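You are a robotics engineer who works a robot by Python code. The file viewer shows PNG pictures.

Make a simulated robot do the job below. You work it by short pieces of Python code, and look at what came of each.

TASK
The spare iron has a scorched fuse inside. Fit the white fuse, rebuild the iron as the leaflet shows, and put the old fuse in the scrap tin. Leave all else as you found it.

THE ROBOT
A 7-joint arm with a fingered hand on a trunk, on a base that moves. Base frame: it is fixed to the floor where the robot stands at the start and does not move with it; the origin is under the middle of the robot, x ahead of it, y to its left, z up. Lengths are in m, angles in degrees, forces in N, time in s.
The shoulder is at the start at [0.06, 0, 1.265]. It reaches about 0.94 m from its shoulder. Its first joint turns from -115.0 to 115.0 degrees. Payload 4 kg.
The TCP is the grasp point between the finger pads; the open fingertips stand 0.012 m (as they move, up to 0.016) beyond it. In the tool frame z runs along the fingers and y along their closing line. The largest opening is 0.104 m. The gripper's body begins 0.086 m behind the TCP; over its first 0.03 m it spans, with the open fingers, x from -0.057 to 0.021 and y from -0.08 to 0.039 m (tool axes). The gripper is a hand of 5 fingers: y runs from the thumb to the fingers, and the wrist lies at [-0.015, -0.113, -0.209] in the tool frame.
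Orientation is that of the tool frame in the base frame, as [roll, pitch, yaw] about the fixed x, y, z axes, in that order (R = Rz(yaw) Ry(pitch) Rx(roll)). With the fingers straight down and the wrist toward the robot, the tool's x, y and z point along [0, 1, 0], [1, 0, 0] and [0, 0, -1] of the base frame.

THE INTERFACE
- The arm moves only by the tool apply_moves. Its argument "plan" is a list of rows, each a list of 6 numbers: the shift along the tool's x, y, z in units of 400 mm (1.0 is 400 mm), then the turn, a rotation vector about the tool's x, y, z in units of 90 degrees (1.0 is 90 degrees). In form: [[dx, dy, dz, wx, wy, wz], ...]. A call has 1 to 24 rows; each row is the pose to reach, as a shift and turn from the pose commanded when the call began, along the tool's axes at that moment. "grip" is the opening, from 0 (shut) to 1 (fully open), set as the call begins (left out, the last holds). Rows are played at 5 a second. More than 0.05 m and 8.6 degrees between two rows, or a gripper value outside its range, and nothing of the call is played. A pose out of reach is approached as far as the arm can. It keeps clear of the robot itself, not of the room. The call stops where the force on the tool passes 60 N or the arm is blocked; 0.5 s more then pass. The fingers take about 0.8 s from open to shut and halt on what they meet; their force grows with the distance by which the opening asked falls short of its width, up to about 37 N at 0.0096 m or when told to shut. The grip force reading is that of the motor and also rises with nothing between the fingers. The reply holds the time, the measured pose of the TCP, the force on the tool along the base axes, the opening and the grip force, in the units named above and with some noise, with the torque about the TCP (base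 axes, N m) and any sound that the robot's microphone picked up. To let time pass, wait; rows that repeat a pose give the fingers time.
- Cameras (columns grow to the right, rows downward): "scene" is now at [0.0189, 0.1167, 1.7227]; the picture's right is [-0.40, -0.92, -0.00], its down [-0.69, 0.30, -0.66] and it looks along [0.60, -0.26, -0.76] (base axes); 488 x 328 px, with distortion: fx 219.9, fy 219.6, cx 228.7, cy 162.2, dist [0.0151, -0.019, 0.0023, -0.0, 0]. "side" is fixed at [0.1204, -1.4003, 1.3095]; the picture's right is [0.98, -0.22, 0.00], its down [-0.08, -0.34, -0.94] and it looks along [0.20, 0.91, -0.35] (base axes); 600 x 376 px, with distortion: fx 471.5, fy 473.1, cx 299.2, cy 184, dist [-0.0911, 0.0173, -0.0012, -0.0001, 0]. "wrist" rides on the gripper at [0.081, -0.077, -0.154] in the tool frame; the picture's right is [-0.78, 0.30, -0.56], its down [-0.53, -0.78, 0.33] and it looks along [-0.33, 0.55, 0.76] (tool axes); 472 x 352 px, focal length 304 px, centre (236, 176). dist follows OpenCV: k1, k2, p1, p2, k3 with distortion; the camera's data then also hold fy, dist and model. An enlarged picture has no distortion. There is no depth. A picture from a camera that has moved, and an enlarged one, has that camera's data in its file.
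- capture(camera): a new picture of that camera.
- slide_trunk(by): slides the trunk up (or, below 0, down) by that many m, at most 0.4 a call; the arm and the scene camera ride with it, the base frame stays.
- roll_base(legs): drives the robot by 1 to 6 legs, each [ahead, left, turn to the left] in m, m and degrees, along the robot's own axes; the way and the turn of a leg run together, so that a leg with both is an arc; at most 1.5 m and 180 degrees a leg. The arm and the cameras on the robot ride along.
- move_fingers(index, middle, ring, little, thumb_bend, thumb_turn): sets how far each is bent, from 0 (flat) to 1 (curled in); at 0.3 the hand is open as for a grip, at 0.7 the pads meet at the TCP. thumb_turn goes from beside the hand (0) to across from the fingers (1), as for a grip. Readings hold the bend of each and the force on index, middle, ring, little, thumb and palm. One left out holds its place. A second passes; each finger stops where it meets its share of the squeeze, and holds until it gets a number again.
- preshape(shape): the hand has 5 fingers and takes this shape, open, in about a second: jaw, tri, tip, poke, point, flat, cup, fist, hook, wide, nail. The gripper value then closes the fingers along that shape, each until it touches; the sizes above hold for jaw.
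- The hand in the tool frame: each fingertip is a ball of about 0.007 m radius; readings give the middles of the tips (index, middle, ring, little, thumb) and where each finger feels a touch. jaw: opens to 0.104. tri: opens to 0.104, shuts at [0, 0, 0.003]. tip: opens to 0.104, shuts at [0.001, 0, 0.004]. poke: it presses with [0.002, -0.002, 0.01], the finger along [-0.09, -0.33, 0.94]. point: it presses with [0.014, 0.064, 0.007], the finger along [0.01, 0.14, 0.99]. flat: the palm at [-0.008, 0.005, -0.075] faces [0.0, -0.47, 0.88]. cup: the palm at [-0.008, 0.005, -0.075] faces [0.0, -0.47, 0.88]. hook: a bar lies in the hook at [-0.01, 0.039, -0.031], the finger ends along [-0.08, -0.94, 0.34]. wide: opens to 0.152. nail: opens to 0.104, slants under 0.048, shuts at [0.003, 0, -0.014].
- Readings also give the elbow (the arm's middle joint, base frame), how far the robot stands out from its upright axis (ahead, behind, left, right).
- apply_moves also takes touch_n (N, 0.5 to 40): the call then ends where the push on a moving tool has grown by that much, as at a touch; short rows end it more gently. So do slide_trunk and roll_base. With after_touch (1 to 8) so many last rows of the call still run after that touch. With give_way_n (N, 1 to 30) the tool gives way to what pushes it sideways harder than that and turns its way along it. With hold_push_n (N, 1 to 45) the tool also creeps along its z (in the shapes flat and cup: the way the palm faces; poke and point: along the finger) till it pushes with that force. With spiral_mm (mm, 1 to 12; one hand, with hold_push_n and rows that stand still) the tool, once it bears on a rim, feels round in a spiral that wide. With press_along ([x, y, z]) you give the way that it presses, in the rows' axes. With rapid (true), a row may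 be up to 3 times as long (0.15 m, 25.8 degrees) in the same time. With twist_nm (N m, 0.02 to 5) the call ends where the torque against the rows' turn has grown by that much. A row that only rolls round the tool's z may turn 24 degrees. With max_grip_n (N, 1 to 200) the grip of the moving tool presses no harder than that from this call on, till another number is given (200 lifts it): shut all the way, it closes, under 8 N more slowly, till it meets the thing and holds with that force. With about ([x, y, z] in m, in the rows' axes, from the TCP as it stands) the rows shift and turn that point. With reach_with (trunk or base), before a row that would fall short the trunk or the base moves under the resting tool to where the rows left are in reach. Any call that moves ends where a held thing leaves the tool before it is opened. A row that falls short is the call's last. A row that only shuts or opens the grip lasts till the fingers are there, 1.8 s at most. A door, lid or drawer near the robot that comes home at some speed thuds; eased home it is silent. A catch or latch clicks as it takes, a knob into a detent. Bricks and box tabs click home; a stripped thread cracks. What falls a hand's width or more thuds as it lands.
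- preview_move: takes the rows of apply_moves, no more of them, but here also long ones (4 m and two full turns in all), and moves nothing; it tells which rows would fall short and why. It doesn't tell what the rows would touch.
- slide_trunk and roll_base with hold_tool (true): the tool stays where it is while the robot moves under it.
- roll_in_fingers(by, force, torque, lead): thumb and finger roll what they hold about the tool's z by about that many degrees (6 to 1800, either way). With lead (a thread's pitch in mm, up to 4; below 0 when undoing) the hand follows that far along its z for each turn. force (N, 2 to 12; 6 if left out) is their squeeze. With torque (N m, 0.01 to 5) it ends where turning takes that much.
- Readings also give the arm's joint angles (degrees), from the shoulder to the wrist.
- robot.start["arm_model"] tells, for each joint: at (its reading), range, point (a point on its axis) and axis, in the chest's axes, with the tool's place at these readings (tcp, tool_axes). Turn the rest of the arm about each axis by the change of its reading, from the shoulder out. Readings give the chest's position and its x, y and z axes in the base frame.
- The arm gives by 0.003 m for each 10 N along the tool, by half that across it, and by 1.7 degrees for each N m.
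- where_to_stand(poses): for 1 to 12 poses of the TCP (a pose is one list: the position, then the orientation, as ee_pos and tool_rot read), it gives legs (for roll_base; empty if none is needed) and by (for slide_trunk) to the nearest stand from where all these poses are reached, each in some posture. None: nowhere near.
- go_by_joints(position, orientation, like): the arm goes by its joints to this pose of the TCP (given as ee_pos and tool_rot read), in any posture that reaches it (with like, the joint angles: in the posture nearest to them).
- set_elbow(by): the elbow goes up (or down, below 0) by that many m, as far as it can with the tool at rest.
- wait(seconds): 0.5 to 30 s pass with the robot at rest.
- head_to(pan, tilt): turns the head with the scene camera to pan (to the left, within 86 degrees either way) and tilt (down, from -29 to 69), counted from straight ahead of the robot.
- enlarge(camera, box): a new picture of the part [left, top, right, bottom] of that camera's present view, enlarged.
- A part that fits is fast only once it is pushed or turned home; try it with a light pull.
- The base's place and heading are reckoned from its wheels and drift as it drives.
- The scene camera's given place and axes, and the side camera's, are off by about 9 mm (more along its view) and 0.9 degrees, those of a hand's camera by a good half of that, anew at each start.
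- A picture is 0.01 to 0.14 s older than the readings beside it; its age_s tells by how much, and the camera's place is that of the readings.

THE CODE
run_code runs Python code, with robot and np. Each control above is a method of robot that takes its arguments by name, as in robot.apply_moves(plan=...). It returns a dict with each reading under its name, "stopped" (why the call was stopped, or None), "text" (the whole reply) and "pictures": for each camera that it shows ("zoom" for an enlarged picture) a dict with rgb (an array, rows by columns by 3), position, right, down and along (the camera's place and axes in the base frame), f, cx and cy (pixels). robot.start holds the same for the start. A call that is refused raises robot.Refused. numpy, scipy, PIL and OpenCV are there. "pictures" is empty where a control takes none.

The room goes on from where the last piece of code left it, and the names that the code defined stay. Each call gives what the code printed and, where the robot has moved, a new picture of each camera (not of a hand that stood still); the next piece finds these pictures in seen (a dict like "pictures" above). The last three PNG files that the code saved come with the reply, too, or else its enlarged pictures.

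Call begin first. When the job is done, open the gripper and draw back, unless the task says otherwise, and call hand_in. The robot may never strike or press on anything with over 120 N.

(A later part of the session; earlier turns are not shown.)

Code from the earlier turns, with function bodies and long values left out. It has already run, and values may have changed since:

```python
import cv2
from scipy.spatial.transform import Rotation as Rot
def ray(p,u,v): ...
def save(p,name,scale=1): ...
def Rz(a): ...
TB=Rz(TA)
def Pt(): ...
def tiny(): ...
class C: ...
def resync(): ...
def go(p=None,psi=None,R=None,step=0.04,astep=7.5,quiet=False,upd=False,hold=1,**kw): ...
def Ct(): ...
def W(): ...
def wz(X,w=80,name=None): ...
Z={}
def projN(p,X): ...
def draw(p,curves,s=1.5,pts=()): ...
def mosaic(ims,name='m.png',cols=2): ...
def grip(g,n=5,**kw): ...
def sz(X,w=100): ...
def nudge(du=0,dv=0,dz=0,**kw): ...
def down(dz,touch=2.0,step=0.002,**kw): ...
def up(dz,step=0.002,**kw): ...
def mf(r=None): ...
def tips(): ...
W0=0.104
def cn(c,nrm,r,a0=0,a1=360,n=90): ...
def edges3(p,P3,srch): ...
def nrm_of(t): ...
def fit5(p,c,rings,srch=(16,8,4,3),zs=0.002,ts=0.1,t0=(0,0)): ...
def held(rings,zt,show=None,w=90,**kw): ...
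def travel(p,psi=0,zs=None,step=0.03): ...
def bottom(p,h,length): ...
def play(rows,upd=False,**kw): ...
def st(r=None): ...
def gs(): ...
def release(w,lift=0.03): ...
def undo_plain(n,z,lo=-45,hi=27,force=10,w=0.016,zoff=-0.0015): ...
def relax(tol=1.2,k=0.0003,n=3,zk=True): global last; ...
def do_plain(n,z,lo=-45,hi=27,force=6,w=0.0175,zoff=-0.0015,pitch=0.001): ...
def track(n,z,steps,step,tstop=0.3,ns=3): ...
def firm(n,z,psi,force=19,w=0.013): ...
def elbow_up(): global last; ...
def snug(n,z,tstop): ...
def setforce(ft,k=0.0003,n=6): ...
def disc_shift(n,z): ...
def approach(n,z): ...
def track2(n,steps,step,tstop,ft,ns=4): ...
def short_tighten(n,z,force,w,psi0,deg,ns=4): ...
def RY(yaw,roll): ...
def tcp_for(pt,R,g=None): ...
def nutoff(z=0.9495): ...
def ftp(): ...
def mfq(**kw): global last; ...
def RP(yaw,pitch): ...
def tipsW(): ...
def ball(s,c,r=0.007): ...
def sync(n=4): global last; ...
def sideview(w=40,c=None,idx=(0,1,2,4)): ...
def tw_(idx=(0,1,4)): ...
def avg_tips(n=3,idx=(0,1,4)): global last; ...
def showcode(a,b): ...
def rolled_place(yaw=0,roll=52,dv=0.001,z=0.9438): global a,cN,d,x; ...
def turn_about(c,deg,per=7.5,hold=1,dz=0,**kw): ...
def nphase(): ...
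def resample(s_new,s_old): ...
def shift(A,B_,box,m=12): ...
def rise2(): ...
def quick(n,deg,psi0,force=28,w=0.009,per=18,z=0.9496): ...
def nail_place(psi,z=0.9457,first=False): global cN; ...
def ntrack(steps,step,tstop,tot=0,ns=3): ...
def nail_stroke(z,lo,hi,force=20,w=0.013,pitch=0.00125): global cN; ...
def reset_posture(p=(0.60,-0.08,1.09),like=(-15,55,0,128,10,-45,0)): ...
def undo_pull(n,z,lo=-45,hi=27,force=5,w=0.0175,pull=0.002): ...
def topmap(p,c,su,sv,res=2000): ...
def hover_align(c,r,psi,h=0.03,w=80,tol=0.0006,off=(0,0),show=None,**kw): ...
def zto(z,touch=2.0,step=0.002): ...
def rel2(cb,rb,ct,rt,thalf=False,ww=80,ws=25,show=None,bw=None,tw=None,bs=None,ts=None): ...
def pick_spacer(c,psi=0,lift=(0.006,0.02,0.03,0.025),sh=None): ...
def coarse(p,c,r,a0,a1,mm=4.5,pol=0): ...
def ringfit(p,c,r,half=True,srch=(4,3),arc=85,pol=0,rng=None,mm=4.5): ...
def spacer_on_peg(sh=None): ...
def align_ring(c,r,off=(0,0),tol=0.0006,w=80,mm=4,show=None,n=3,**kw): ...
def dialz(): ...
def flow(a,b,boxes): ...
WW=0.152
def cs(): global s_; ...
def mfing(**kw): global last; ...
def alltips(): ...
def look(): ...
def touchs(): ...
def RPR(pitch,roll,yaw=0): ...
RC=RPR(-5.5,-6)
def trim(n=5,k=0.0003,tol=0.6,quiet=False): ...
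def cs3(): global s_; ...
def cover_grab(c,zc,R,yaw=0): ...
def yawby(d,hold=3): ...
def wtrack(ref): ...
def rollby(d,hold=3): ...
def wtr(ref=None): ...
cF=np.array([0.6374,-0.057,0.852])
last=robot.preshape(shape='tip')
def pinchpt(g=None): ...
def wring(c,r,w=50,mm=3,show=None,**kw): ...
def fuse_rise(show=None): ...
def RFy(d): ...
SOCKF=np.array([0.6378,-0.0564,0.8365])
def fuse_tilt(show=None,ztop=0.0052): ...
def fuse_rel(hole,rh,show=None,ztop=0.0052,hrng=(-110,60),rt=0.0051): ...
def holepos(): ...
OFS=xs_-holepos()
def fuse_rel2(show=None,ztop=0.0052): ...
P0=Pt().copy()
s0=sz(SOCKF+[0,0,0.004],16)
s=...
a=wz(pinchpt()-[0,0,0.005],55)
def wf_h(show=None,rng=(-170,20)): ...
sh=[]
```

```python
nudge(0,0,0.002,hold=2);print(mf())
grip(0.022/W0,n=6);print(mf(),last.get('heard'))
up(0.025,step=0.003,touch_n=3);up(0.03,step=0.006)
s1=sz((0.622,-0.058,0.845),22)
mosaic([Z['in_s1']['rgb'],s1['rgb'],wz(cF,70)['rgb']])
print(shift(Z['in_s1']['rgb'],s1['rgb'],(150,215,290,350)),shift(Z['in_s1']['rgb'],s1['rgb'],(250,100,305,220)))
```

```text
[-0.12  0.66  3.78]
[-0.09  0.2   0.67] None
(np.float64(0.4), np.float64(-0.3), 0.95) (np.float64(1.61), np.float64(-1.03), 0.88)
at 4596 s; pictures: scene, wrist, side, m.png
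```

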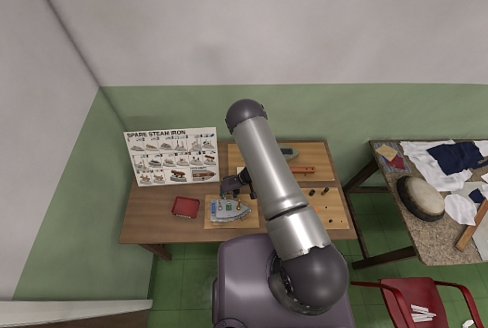

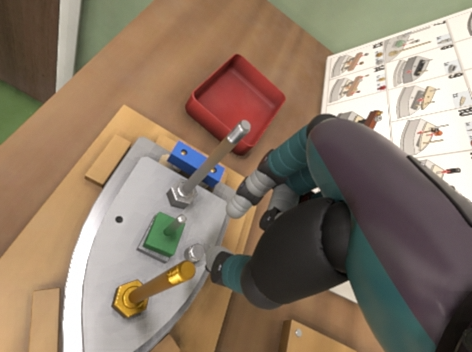

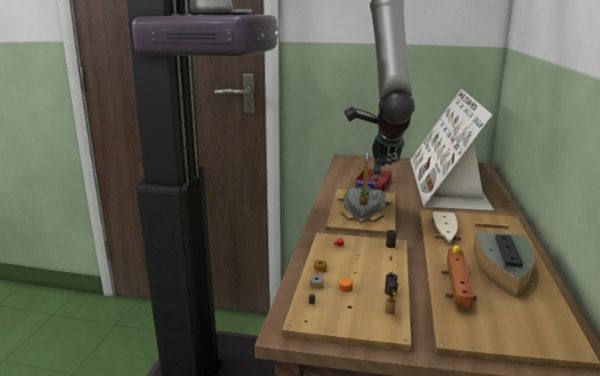

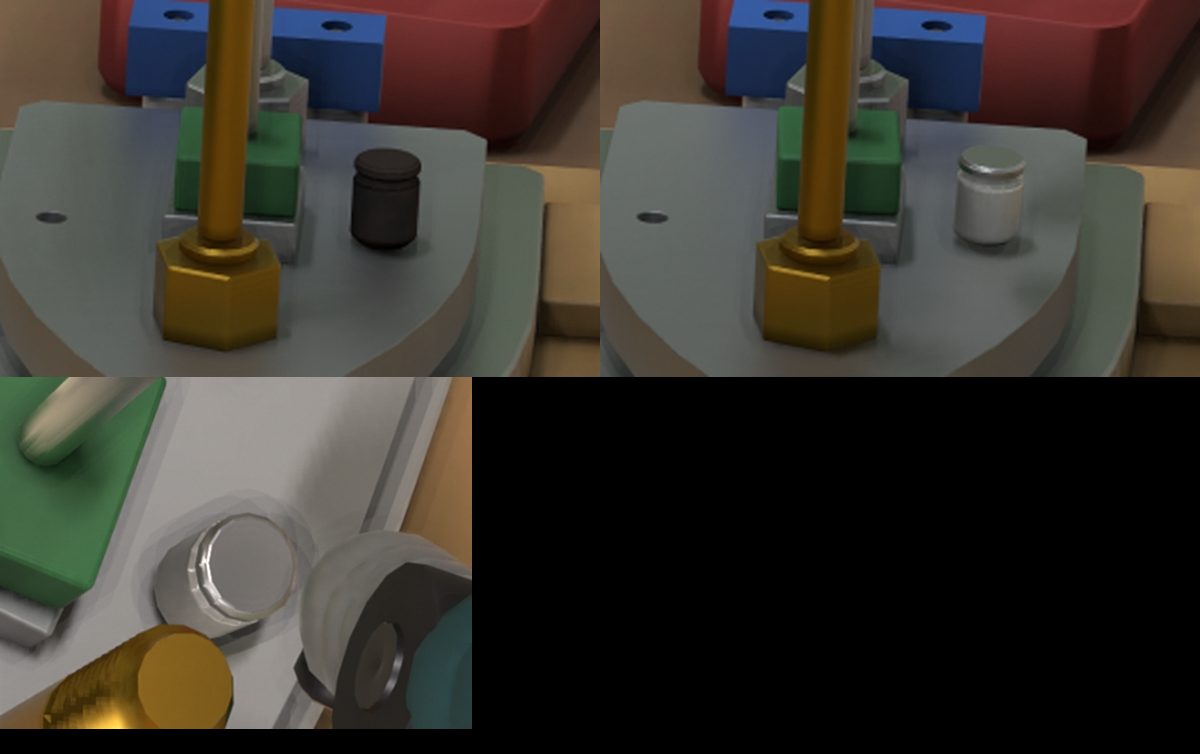

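```python
tw=tipsW()[0];print(tw,Pt())
tgt=np.array([0.6384,-0.0585])
nudge(tgt[0]-tw[0],tgt[1]-tw[1],0,step=0.006,hold=2)
r=zto(0.870,step=0.003)
print(tipsW()[0]);sh=[wz(cF+[0,0,0.005],70)['rgb'],sz(cF,24)['rgb']]
r=down(0.009,touch=2,step=0.0007);print(tipsW()[0],touchs())
sh+=[wz(cF+[0,0,0.005],70)['rgb'],sz(cF,24)['rgb']];mosaic(sh)
```

```text
[ 0.6386 -0.0401  0.9017] [ 0.6395 -0.0582  0.9044]
t 4600.3  | P [ 0.6388 -0.0758  0.8701] rv [ 6.4  3.  90.1] F [ 0.7 -0.3 -0.7] w 0.0223 ff [0.0, 0.0, 0.0, 0.1, 0.0, 0.1] []
[ 0.6379 -0.0578  0.8674]
t 4602.9 stopped in row 10: the force on th | P [ 0.6378 -0.0761  0.8651] rv [ 6.4  3.  90.1] F [ 0.  -0.3  1. ] w 0.0222 ff [0.1, 0.0, 0.1, 0.0, 0.1, 0.1] []
[ 0.637  -0.0581  0.8624] []
at 4603 s; pictures: scene, wrist, side, m.png
```

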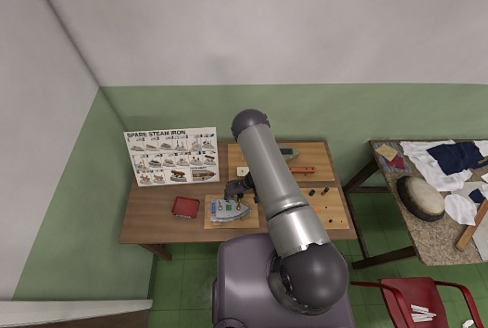

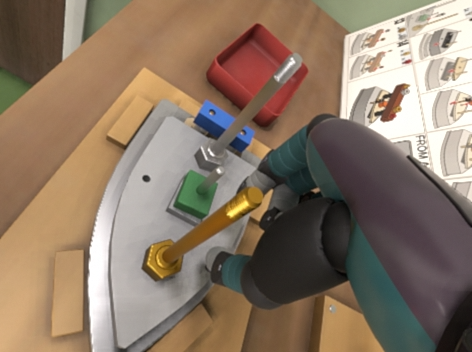

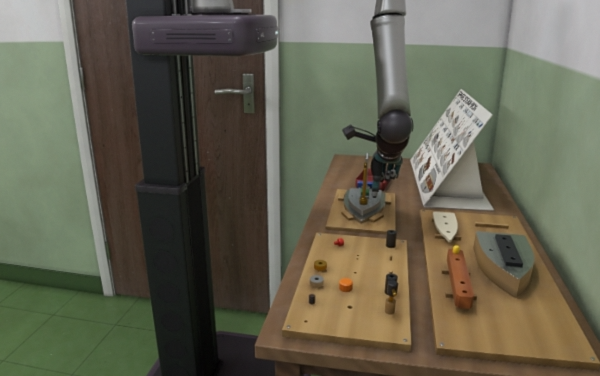

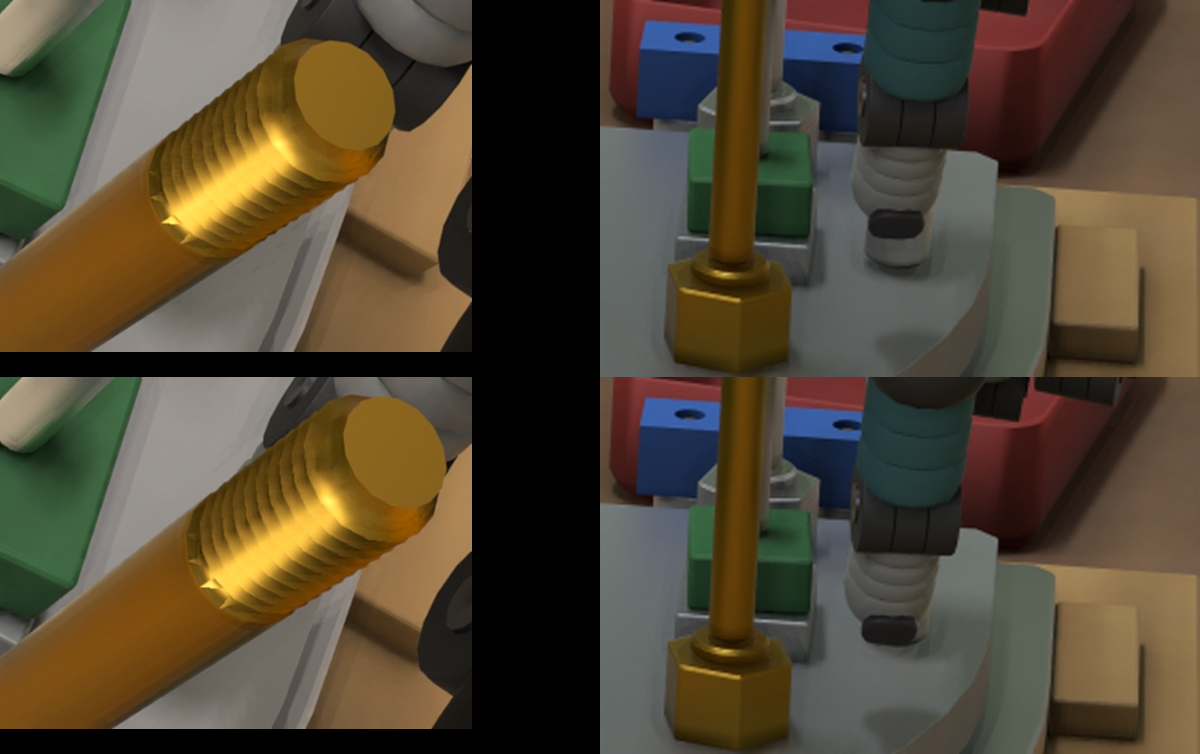

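```python
nudge(0.001,0,0,hold=1)
for k in range(7):
    nudge(0,0,-0.001,hold=3);print(Pt(),mf(),last['finger forces'],touchs(),last.get('heard'))
    if mf()[2]>8.5 or np.linalg.norm(mf()[:2])>3: break
up(0.012,step=0.002);up(0.04,step=0.006)
s1=sz((0.622,-0.058,0.845),22)
mosaic([Z['in_s1']['rgb'],s1['rgb']])
print(shift(Z['in_s1']['rgb'],s1['rgb'],(150,215,290,350)))
```

```text
[ 0.6377 -0.0771  0.864 ] [0.08 0.21 1.11] [1.4, 0.1, 0.0, 0.1, 0.0, 0.0] ['touch: [[0.0031, 0.0197, 0.0124], -, -, -, -]'] None
[ 0.64   -0.0761  0.8642] [-0.54  0.03  4.  ] [4.6, 0.0, 0.0, 0.0, 0.0, 0.0] ['touch: [[0.0027, 0.0194, 0.0122], -, -, -, -]'] None
[ 0.6402 -0.0756  0.8637] [-1.14  0.55  5.87] [5.9, 0.1, 0.1, 0.1, 0.0, 0.1] ['touch: [[0.0034, 0.02, 0.0117], -, -, -, -]'] None
[ 0.6395 -0.0757  0.8624] [-1.38  0.92  7.93] [8.5, 0.1, 0.0, 0.1, 0.0, 0.0] ['touch: [[0.0034, 0.0203, 0.012], -, -, -, -]'] None
[ 0.6393 -0.0756  0.8645] [-1.73  0.84  9.61] [9.4, 0.1, 0.1, 0.0, 0.1, 0.0] ['touch: [[0.0035, 0.0189, 0.0118], -, -, -, -]'] None
(np.float64(0.5), np.float64(-0.34), 0.95)
at 4612 s; pictures: scene, wrist, side, m.png
```

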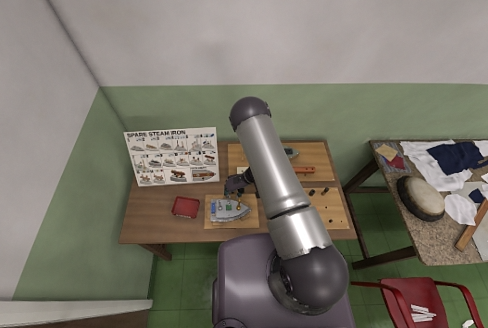

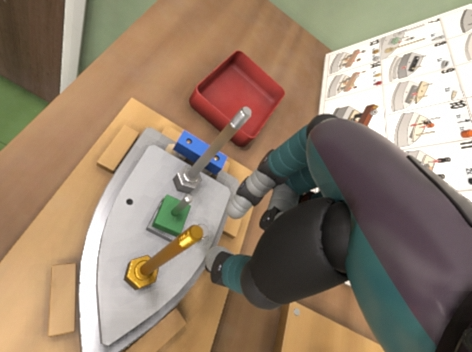

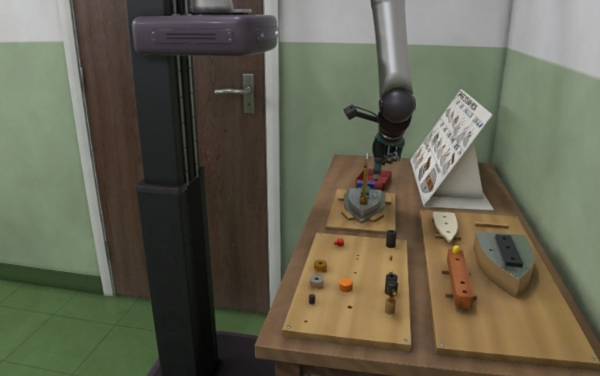

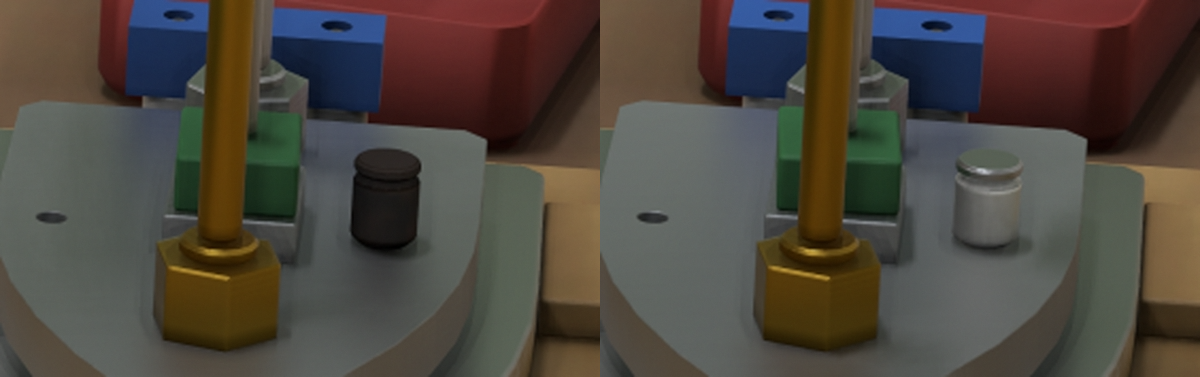

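```python
up(0.075,step=0.01)
go((0.62,-0.085,1.0),45,step=0.02,astep=5,quiet=True)
go((0.615,-0.085,1.0),0,step=0.02,astep=5,upd=True,quiet=True)
last=robot.preshape(shape='wide');resync();grip(0.119/WW,n=6,max_grip_n=10)
go((0.622,-0.052,1.0),R=RC,step=0.02,upd=True,hold=3)
def tipfit(c,show=None,r=0.003,w=40,**kw):
    a=wz(c,w);x,_,cu=ringfit(a,c,r,half=False,mm=4,**kw)
    if show is not None: show.append(draw(a,[cu],1.0))
    return x
sh=[]
pS=tipfit((0.611,-0.0167,0.9475),sh);pSp=tipfit((0.6116,-0.0576,0.888),sh,r=0.0019);print(pS,pSp)
Z['inside1']=W();sh.append(Z['inside1']['rgb'])
s=sz((0.611,-0.06,0.94),30);xs1,_,c1=ringfit(s,(0.611,-0.0167,0.9475),0.003,half=False,mm=3);xs2,_,c2=ringfit(s,(0.611,-0.1044,0.9475),0.003,half=False,mm=3);print(xs1,xs2)
sh.append(draw(s,[c1,c2],1));mosaic(sh)
```

```text
t 4623.5  | P [ 0.6216 -0.0523  1.0018] rv [-5.6 -5.6  0.1] F [ 0.  -0.1  0.1] w 0.1184 ff [0.1, 0.1, 0.0, 0.0, 0.1, 0.1] []
[ 0.6103 -0.017   0.9475] [ 0.6108 -0.0577  0.888 ]
[ 0.6117 -0.0212  0.9475] [ 0.6109 -0.1104  0.9475]
at 4624 s; pictures: scene, wrist, side, m.png
```

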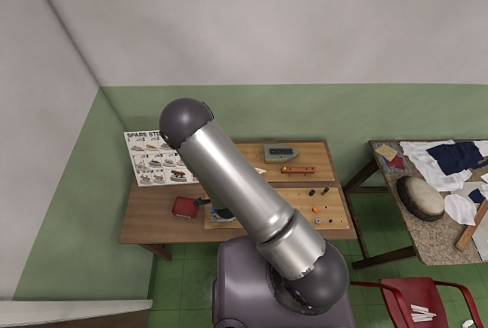

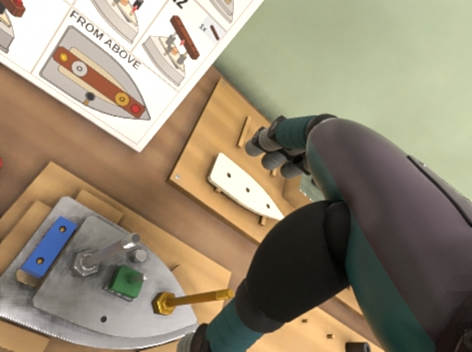

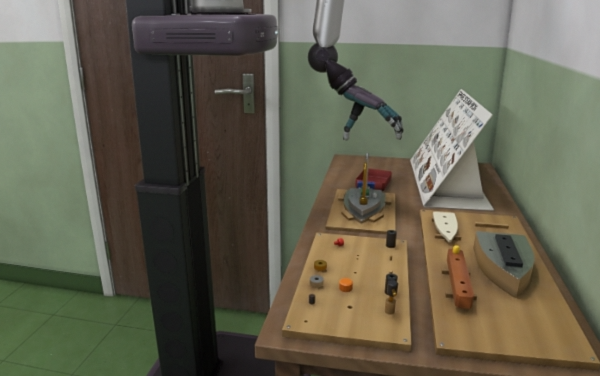

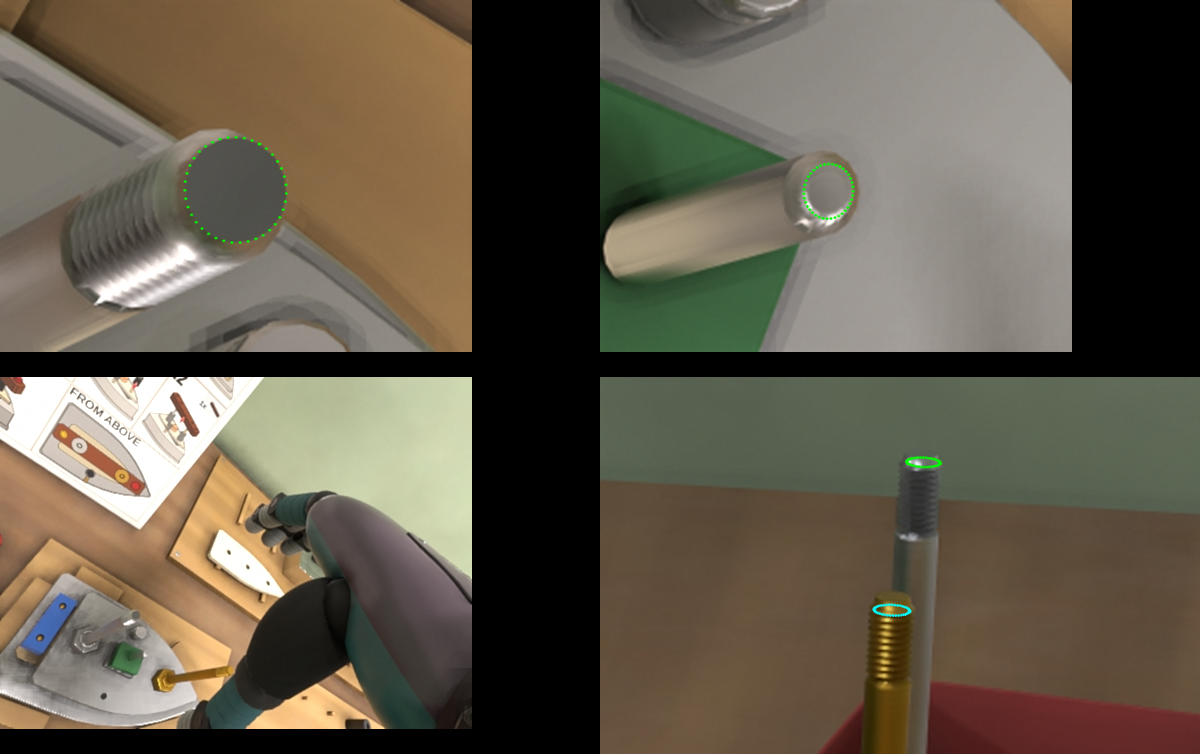

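```python
print(last['elbow'],last['joint angles'])
go((0.622,-0.11,1.0),R=RC,step=0.02,hold=3,quiet=True)
sh=[];pB=tipfit((0.611,-0.1044,0.9475),sh);pS2=tipfit((0.611,-0.0167,0.9475),sh);print(pB,pS2,pB-pS2)
mosaic(sh)
```

```text
[0.4862, -0.1824, 1.5401] [-44.3, 67.3, -5.7, 124.5, 36.0, -48.2, 8.2]
[ 0.6103 -0.1046  0.9475] [ 0.6105 -0.0174  0.9475] [-0.0002 -0.0872 -0.    ]
at 4625 s; pictures: scene, wrist, side, m.png
```

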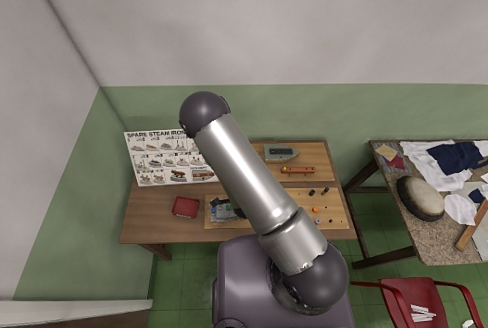

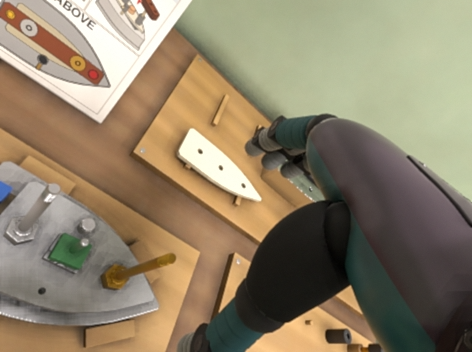

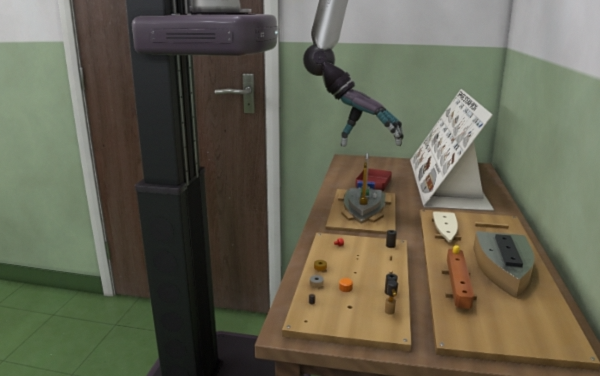

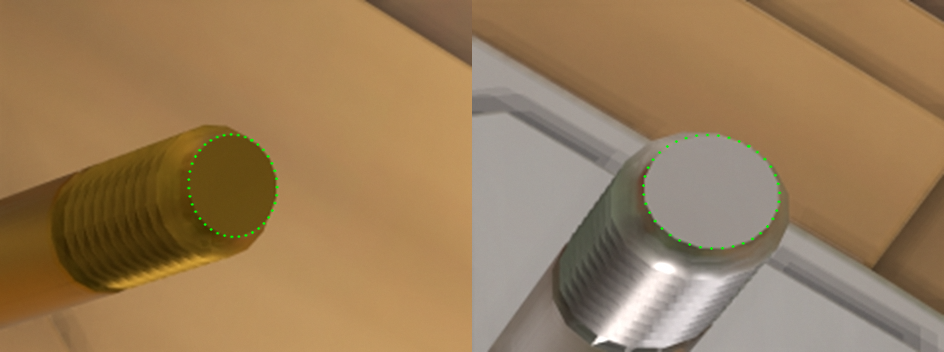

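```python
pS=np.array([0.6104,-0.0172,0.9475]);pB=np.array([0.6103,-0.1046,0.9475])
reset_posture((0.65,-0.2,1.06));print(last['elbow'],last['joint angles'])
go((0.925,-0.40,0.98),R=RC,step=0.025,upd=True,quiet=True)
go((0.925,-0.40,0.95),R=RC,step=0.01,upd=True,hold=3)
a=wz((0.92,-0.355,0.86),260)
m=topmap(a,(0.92,-0.36,0.8612),0.13,0.22,res=4500);save(m,'a.png')
```

```text
t 4628.4  | P [ 0.6496 -0.2001  1.0603] rv [-0.1 -0.1  0.1] F [ 1.  -0.8  0.7] w 0.1184 ff [0.0, 0.0, 0.0, 0.0, 0.0, 0.1] []
[-0.8, 52.2, -3.3, 132.5, -4.4, -41.9, 3.6] [ 0.5662 -0.1999  1.6167]
[0.4431, -0.4053, 1.6167] [-0.8, 52.2, -3.3, 132.5, -4.4, -41.9, 3.6]
t 4633.7  | P [ 0.9248 -0.3991  0.95  ] rv [-6.1 -5.6 -0.1] F [-1.1  0.5  0.4] w 0.1184 ff [0.0, 0.1, 0.0, 0.1, 0.0, 0.1] []
at 4634 s; pictures: scene, wrist, side, a.png
```

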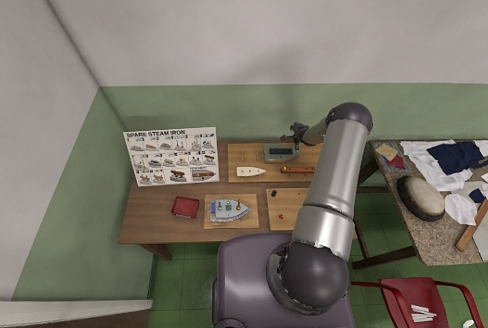

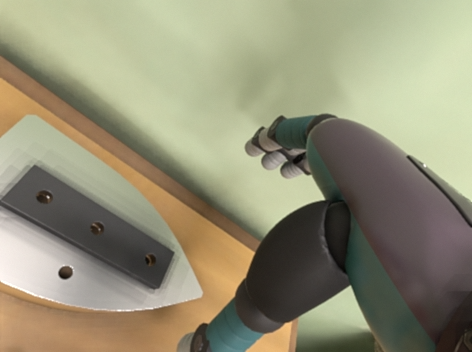

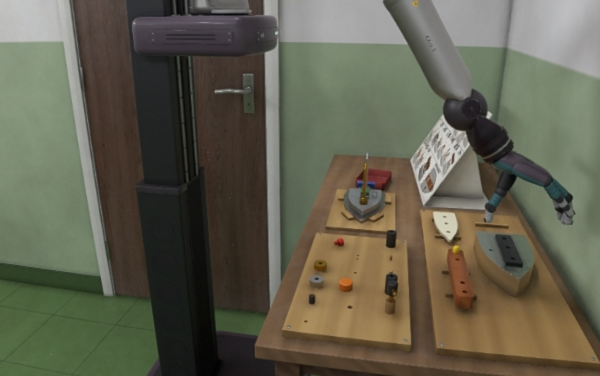

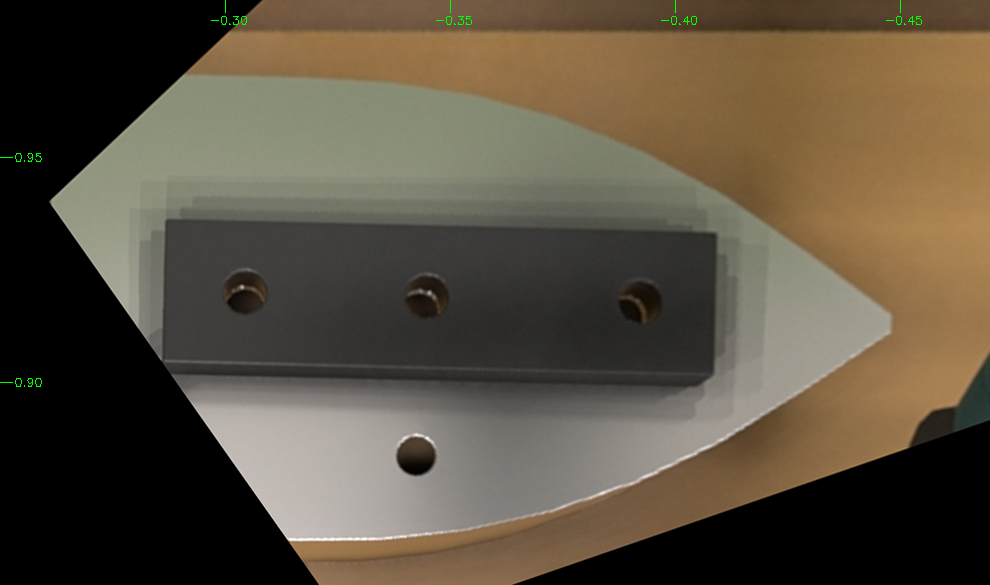

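```python
sh=[]
hS=tipfit((0.9203,-0.3044,0.8612),sh,r=0.0049);hB=tipfit((0.9181,-0.3922,0.8612),sh,r=0.0049);hM=tipfit((0.9193,-0.3448,0.8612),sh,r=0.0049)
yw=-np.degrees(np.arctan2(hS[0]-hB[0],hS[1]-hB[1]));print(hS,hM,hB,yw,np.linalg.norm(hS-hB),np.linalg.norm(hS-hM))
RC2=RPR(-5.5,-5,yw)
c=(hS+Rz(np.radians(yw))@[0.0085,-0.0335,0])[:2];print(c)
go((c[0]-0.0045,c[1],0.90),R=RC2,step=0.012,upd=True,quiet=True)
mfing(index=0.27,middle=0.27,ring=0.27)
cover_grab(c,0.8400,RC2,yw)
s_=sz((0.92,-0.36,0.84),110)
mosaic([s_['rgb'],W()['rgb']])
```

```text
[ 0.9201 -0.3048  0.8612] [ 0.919  -0.3452  0.8612] [ 0.9181 -0.3925  0.8612] -1.2734895961613286 0.08772082811054399 0.0404478210883526
[ 0.9278 -0.3384]
t 4642.9  | P [ 0.9244 -0.3384  0.8393] rv [-5.2 -5.4 -1.1] F [-0.5 -0.6  0.3] w 0.1151 ff [0.0, 0.0, 0.1, 0.0, 0.4, 0.0] []
thumb [-1.32  0.55  0.8 ] [0.1, 0.0, 0.1, 0.0, 1.4, 0.1] [ 0.9261 -0.3373  0.8394]
  trim [-0.8  -0.16  1.53] [2.1, 3.1, 3.7, 0.0, 9.8, 0.0] [0.35, 0.39, 0.42]
  trim [-0.33  0.49  2.91] [1.9, 5.1, 4.2, 0.0, 12.8, 0.1] [0.39, 0.4, 0.43]
  trim [ 0.37 -0.02  2.99] [7.8, 5.3, 4.3, 0.1, 17.5, 0.1] [0.4, 0.41, 0.44]
[[5.8, 45.7, 4.1], [-10.6, 44.5, 6.6], [-27.8, 40.6, 2.1], [-44.4, 64.8, -23.9], [1.0, -72.3, -3.2]] ['touch: [[0.0063, 0.0409, 0.0033], [-0.0111, 0.0389, 0.005], [-0.0275, 0.0357, 0.002], -, [0.0019, -0.0618, -0.0195]]'] [ 0.9296 -0.3381  0.8405]
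at 4660 s; pictures: scene, wrist, side, m.png
```

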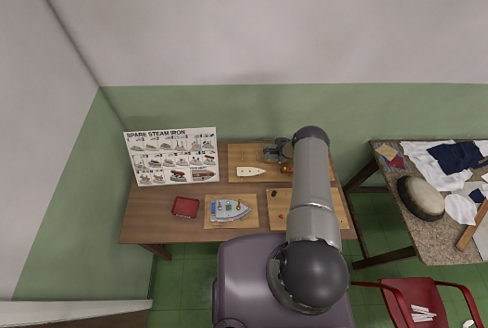

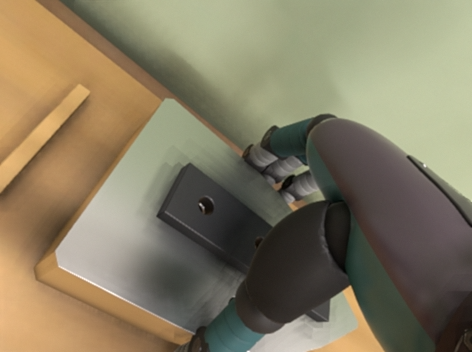

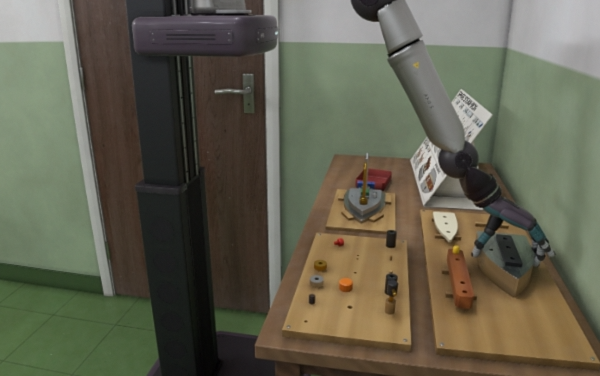

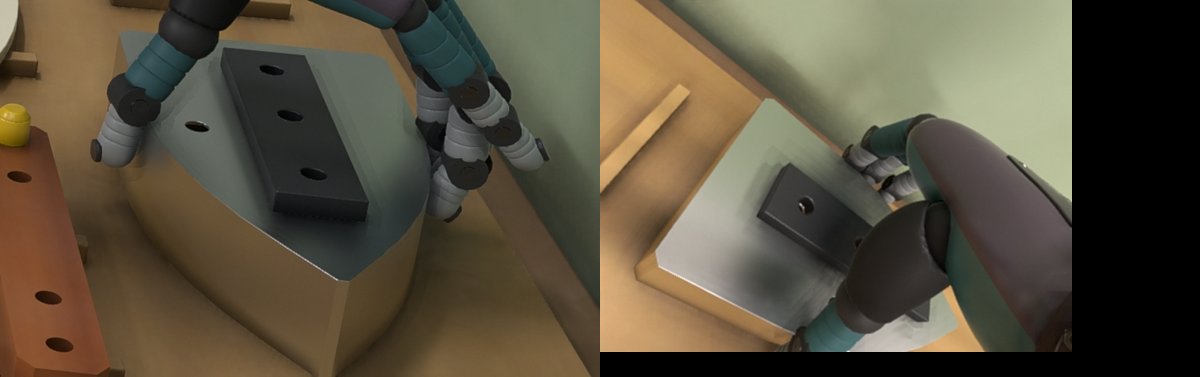

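```python
w1=W();P0=Pt().copy()
def wtr1(): 
    p=W();return tuple(float(x) for x in shift(w1['rgb'],p['rgb'],(165,168,205,218),m=16)[:2])
r=up(0.005,step=0.001);print((Pt()-P0).round(4),mf(),last['finger forces'],wtr1())
r=up(0.005,step=0.001);print((Pt()-P0).round(4),mf(),last['finger forces'],wtr1())
for k in range(2):
    last=robot.wait(seconds=3);print(mf(),last['finger forces'],wtr1(),tips(),touchs())
s_=sz((0.92,-0.36,0.84),110)
mosaic([s_['rgb'],W()['rgb']])
```

```text
[-0.0006 -0.0016  0.0043] [-0.47  0.2  -2.6 ] [7.4, 4.6, 3.5, 0.0, 15.2, 0.1] (-3.19, -0.26)
[-0.0005 -0.0015  0.0087] [-0.05  0.03 -2.77] [7.4, 4.6, 3.4, 0.1, 15.2, 0.1] (-4.0, -0.15)
[ 0.1  -0.   -2.75] [7.4, 4.6, 3.3, 0.1, 15.1, 0.1] (-4.0, -0.15) [[5.8, 45.7, 4.1], [-10.6, 44.5, 6.6], [1.9, -71.9, -4.2]] ['touch: [[0.0074, 0.0413, 0.0031], [-0.0099, 0.0396, 0.005], [-0.0272, 0.0347, 0.0021], -, [0.0019, -0.0627, -0.0183]]']
[ 0.12 -0.03 -2.78] [7.4, 4.6, 3.4, 0.1, 15.0, 0.1] (-3.99, -0.14) [[5.8, 45.7, 4.1], [-10.6, 44.5, 6.6], [1.9, -71.9, -4.2]] ['touch: [[0.0059, 0.0419, 0.0031], [-0.0104, 0.0388, 0.0053], [-0.0269, 0.0354, 0.0023], -, [0.0026, -0.0636, -0.0176]]']
at 4669 s; pictures: scene, wrist, side, m.png
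```

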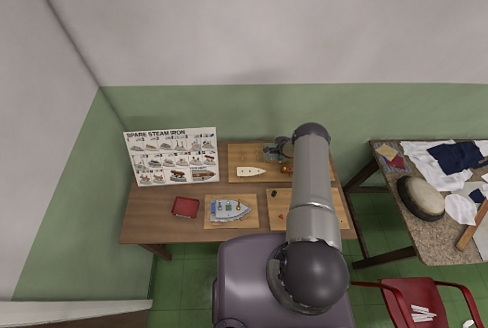

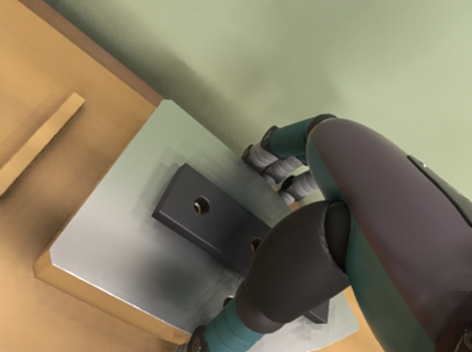

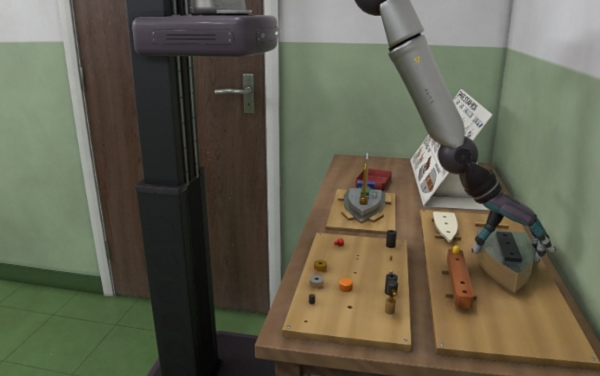

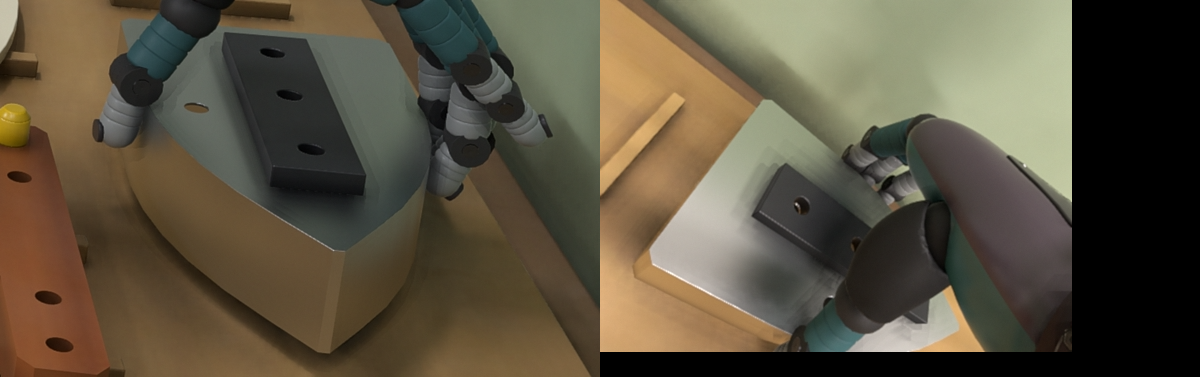

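```python
r=up(0.05,step=0.006);r=go((0.90,-0.33,0.995),step=0.01,quiet=True);print(Pt(),last['finger forces'],wtr1())
if not r['stopped']: r=go((0.66,-0.24,0.998),step=0.013,quiet=True);print(Pt(),last['finger forces'],wtr1())
if not r['stopped']:
    R_=TB@Rz(np.radians(1.5))@Rot.from_rotvec([2.0,0,0],degrees=True).as_matrix()@TB.T@C.R
    r=go((0.622,-0.050,0.998),R=R_,step=0.011,quiet=True,upd=True,hold=3);print(Pt(),last['finger forces'],wtr1())
a=wz((0.611,-0.03,1.018),150);s_=sz((0.611,-0.06,1.0),70)
mosaic([cv2.resize(a['rgb'],None,fx=1.3,fy=1.3),cv2.resize(s_['rgb'],None,fx=1.3,fy=1.3)])
```

```text
[ 0.9005 -0.3287  0.9956] [7.5, 4.5, 3.3, 0.0, 14.8, 0.0] (-4.59, -0.15)
[ 0.6602 -0.2386  0.998 ] [7.3, 4.5, 3.2, 0.1, 14.8, 0.1] (-6.13, 1.21)
[ 0.622  -0.0503  0.9962] [7.3, 4.4, 3.3, 0.0, 14.8, 0.0] (-6.08, 1.02)
at 4684 s; pictures: scene, wrist, side, m.png
```

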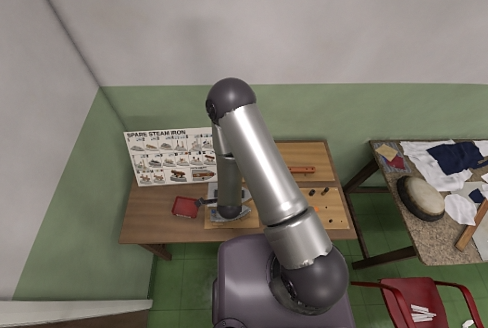

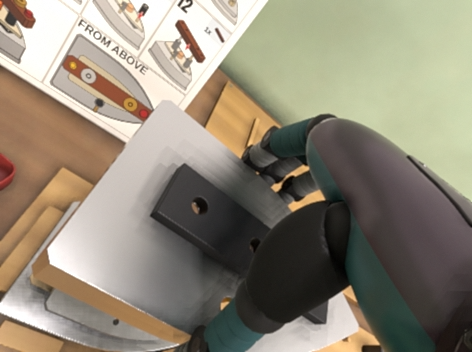

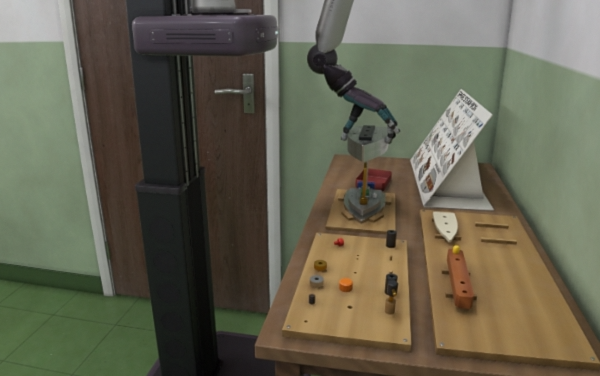

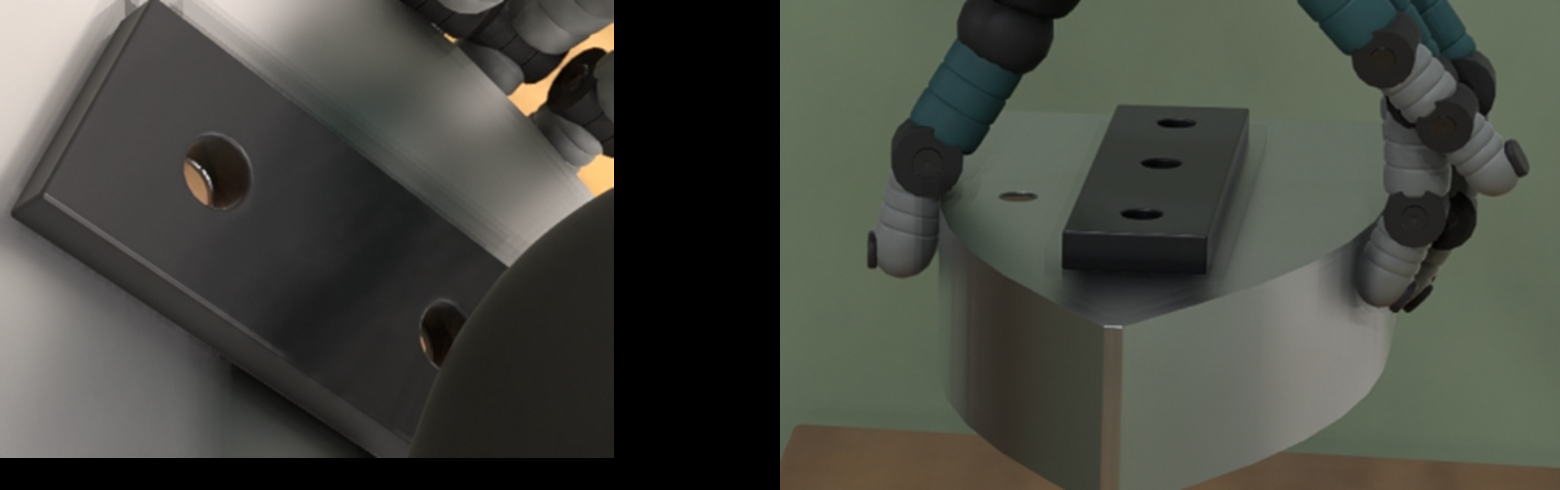

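```python
def blob(p,X,hw=45,hh=16,thr=0.62):
    u,v=projN(p,X);u=int(round(u));v=int(round(v));g=cv2.GaussianBlur(p['rgb'].astype(np.float32).sum(2),(0,0),0.8)
    x0,y0=max(u-hw,0),max(v-hh,0);c=g[y0:v+hh,x0:u+hw];bg=np.median(c);lo=c.min();m=(c<lo+(bg-lo)*thr).astype(np.uint8)
    n,lab,stt,cen=cv2.connectedComponentsWithStats(m);j,i=np.unravel_index(c.argmin(),c.shape);k=lab[j,i]
    pts=np.argwhere(lab==k)[:,::-1].astype(np.float32);hull=cv2.convexHull(pts);M=cv2.moments(hull)
    return np.array([x0+M['m10']/M['m00'],y0+M['m01']/M['m00']]),stt[k,2:4]
def shaft_u(X,r=0.004,w=20,dz=0.004):
    s=sz(X,w);us=np.arange(-0.008,0.00801,0.00005);prof=0
    for z in np.linspace(-dz,dz,9):
        P=np.array(X)+np.c_[us,0*us,0*us+z];uv=projN(s,P).astype(np.float32)
        prof=prof+cv2.remap(s['rgb'].astype(np.float32),uv[None,:,0],uv[None,:,1],cv2.INTER_LINEAR)[0]
    return us,prof/9,s
def post_side():
    # brass: colour edges; returns u of the brass shaft at two heights
    o=[]
    for z in (0.875,0.915):
        us,pr,s=shaft_u((0.6105,pB[1],z));y=pr[:,0]-pr[:,2];y=(y-np.percentile(y,15))/(y.max()-np.percentile(y,15))
        lum=pr[:,2]/pr.sum(1);m=lum<0.11;idx=np.where(m)[0];o.append((round(0.6105+us[idx[[0,-1]]].mean(),5),round(us[idx[-1]]-us[idx[0]],4)))
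    return o
def cover_pose(show=None,off=(-0.0105,0.033,0.0215),dS=0.0,top=True,r=0.0049,guess=None):
    g=Pt()+off if guess is None else guess
    a=wz(g,60);x,_,cu=ringfit(a,g,r,half=False,mm=5)
    s=sz(g+[0,-0.044,0],36)
    bS,w1_=blob(s,x);oW,dW=ray(a,*projN(a,x));oS,dS_=ray(s,*bS);oS=oS-[dS,0,0]
    A=np.array([dW,-dS_]).T;t=np.linalg.lstsq(A,oS-oW,rcond=None)[0];XW=oW+t[0]*dW;XS=oS+t[1]*dS_
    # u,z from side; v from wrist
    S=(XW+XS)/2
    bB,w2_=blob(s,S+[-0.001,-0.0877,0],hh=24);o,d=ray(s,*bB);o=o-[dS,0,0];d=d/np.linalg.norm(d);b=d@(o-XS);t=-b-np.sqrt(b*b-((o-XS)@(o-XS)-0.0877**2));Bh=o+t*d+(S-XS)
    if show is not None:
        im=draw(s,[],1.0)
        for q in (bS,bB): cv2.drawMarker(im,(int(round(q[0])),int(round(q[1]))),(0,255,0),cv2.MARKER_CROSS,8,1)
        show+=[draw(a,[cu],1.0),im]
    ax=S-Bh
    print('S',S.round(4),'B',Bh.round(4),'gap',((XW-XS)*1000).round(2),'yaw %.2f noseup %.2f'%(-np.degrees(np.arctan2(ax[0],ax[1])),np.degrees(np.arctan2(-ax[2],ax[1]))),w1_,w2_)
    return S,Bh
print(post_side())
sh=[];S_,B_=cover_pose(sh);mosaic(sh)
```

```text
[(np.float64(0.61045), np.float64(0.0068)), (np.float64(0.61052), np.float64(0.0066))]
S [ 0.6106 -0.0154  1.0186] B [ 0.6073 -0.103   1.0184] gap [-0.37 -0.07 -0.22] yaw -2.17 noseup -0.16 [52 13] [56 14]
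at 4684 s; pictures: m.png
```

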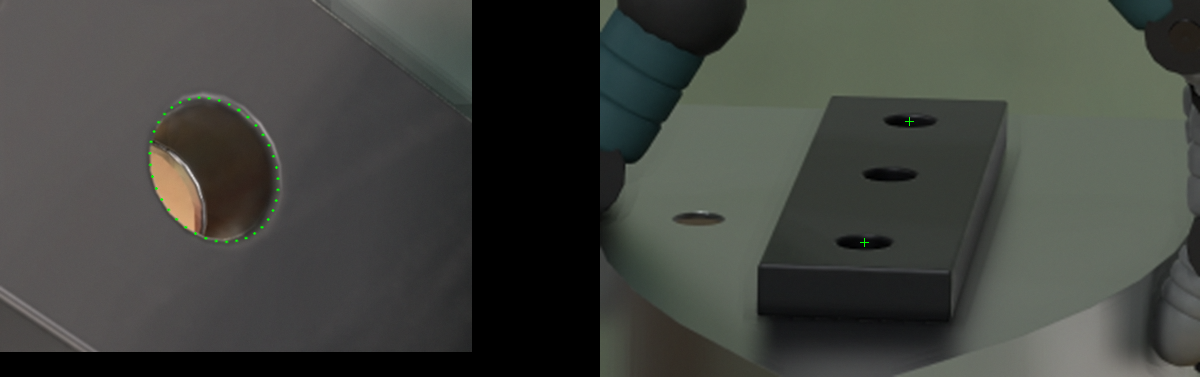

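```python
def align_holes(S,Bh,dz=0,k=1.0,**kw):
    ax=S-Bh;t=pS-pB;dy=np.degrees(np.arctan2(ax[0],ax[1])-np.arctan2(t[0],t[1]))*k
    m=(S+Bh)/2;mt=(pS+pB)/2;Rr=Rz(np.radians(dy))
    p=m+Rr@(Pt()-m);dl=(p-Pt())+np.r_[(mt-m)[:2]*k,0]
    print('corr mm',(dl[:2]*1000).round(2),'yaw',round(dy,2))
    return go(Ct()+[dl[0],dl[1],dz],R=TB@Rr@TB.T@C.R,quiet=True,hold=3,**kw)
align_holes(S_,B_,step=0.002,astep=0.8)
OFFC=S_-Pt()
r=down(0.028,touch=2,step=0.002)
if not r['stopped']: r=down(0.026,touch=2,step=0.002)
sh=[];S_,B_=cover_pose(sh,off=(-0.0118,0.033,0.0222));print(wtr1(),last['finger forces']);mosaic(sh)
```

```text
corr mm [ 1.09 -1.25] yaw 2.1
t 4688.3  | P [ 0.6236 -0.049   0.9684] rv [-3.  -5.5  2.3] F [-0.5 -0.2 -2.3] w 0.1029 ff [7.3, 4.3, 3.2, 0.0, 14.7, 0.0] []
t 4691.5  | P [ 0.6236 -0.0507  0.9438] rv [-3.  -5.5  2.3] F [ 0.3  0.  -2.9] w 0.1029 ff [7.1, 4.4, 3.2, 0.0, 14.7, 0.1] []
S [ 0.612  -0.0165  0.9647] B [ 0.6118 -0.1042  0.9647] gap [0.37 0.08 0.22] yaw -0.13 noseup 0.00 [51 14] [55 16]
(-6.1, 1.03) [7.1, 4.4, 3.2, 0.0, 14.7, 0.1]
at 4692 s; pictures: scene, wrist, side, m.png
```

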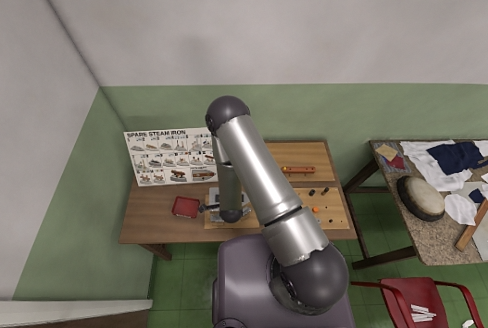

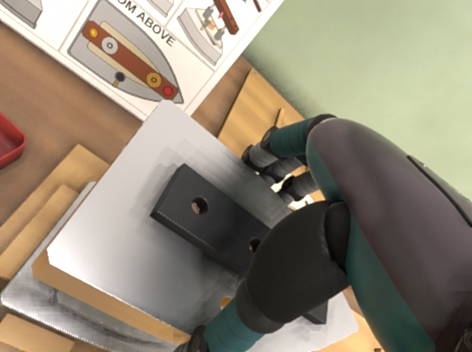

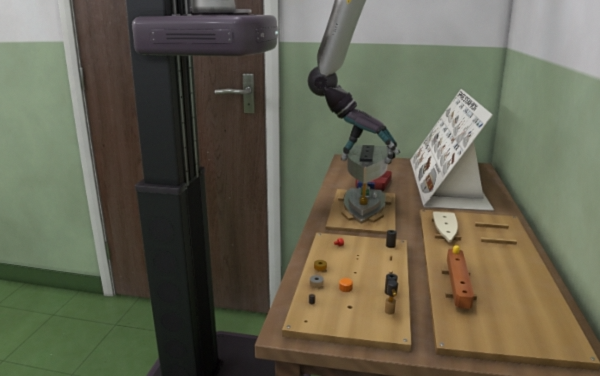

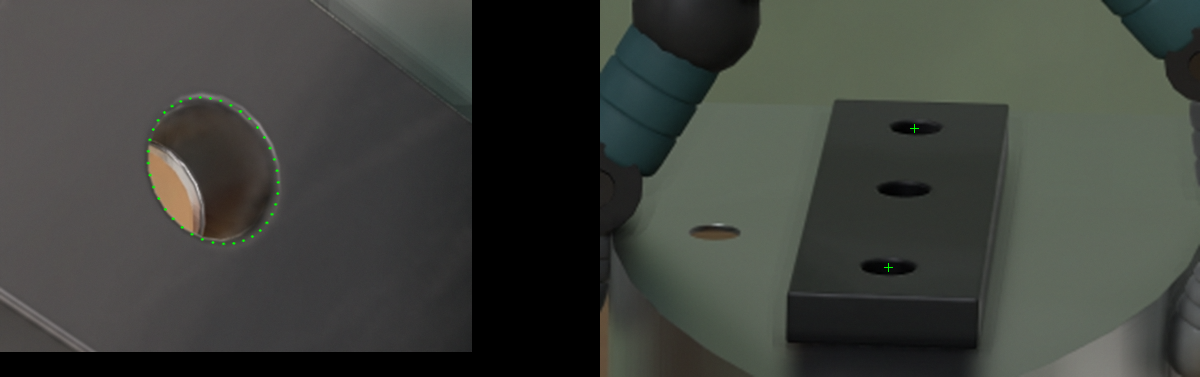

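```python
nudge(-0.0013,-0.0005,-0.003,hold=3)
sh=[];S_,B_=cover_pose(off=(-0.0118,0.033,0.0215))
d=((pS+pB)/2-(S_+B_)/2)[:2]
if np.linalg.norm(d)>0.0006: nudge(d[0]*0.7,d[1]*0.7,0,hold=2)
r=down(0.016,touch=1.8,step=0.0008);print(mf(),wtr1())
g=Pt()+(-0.0118,0.033,0.0215)
mosaic([wz(g,70)['rgb'],sz(g+[0,-0.044,0],45)['rgb']])
```

```text
S [ 0.61   -0.0171  0.9618] B [ 0.6098 -0.1048  0.9618] gap [0.29 0.06 0.17] yaw -0.13 noseup 0.01 [50 14] [56 16]
t 4697.0  | P [ 0.6217 -0.0511  0.9242] rv [-3.  -5.6  2.3] F [ 1.5 -0.3 -2. ] w 0.1028 ff [7.4, 4.7, 3.6, 0.1, 14.5, 0.0] []
[ 0.9  -0.3  -2.44] (-6.1, 1.18)
at 4697 s; pictures: scene, wrist, side, m.png
```

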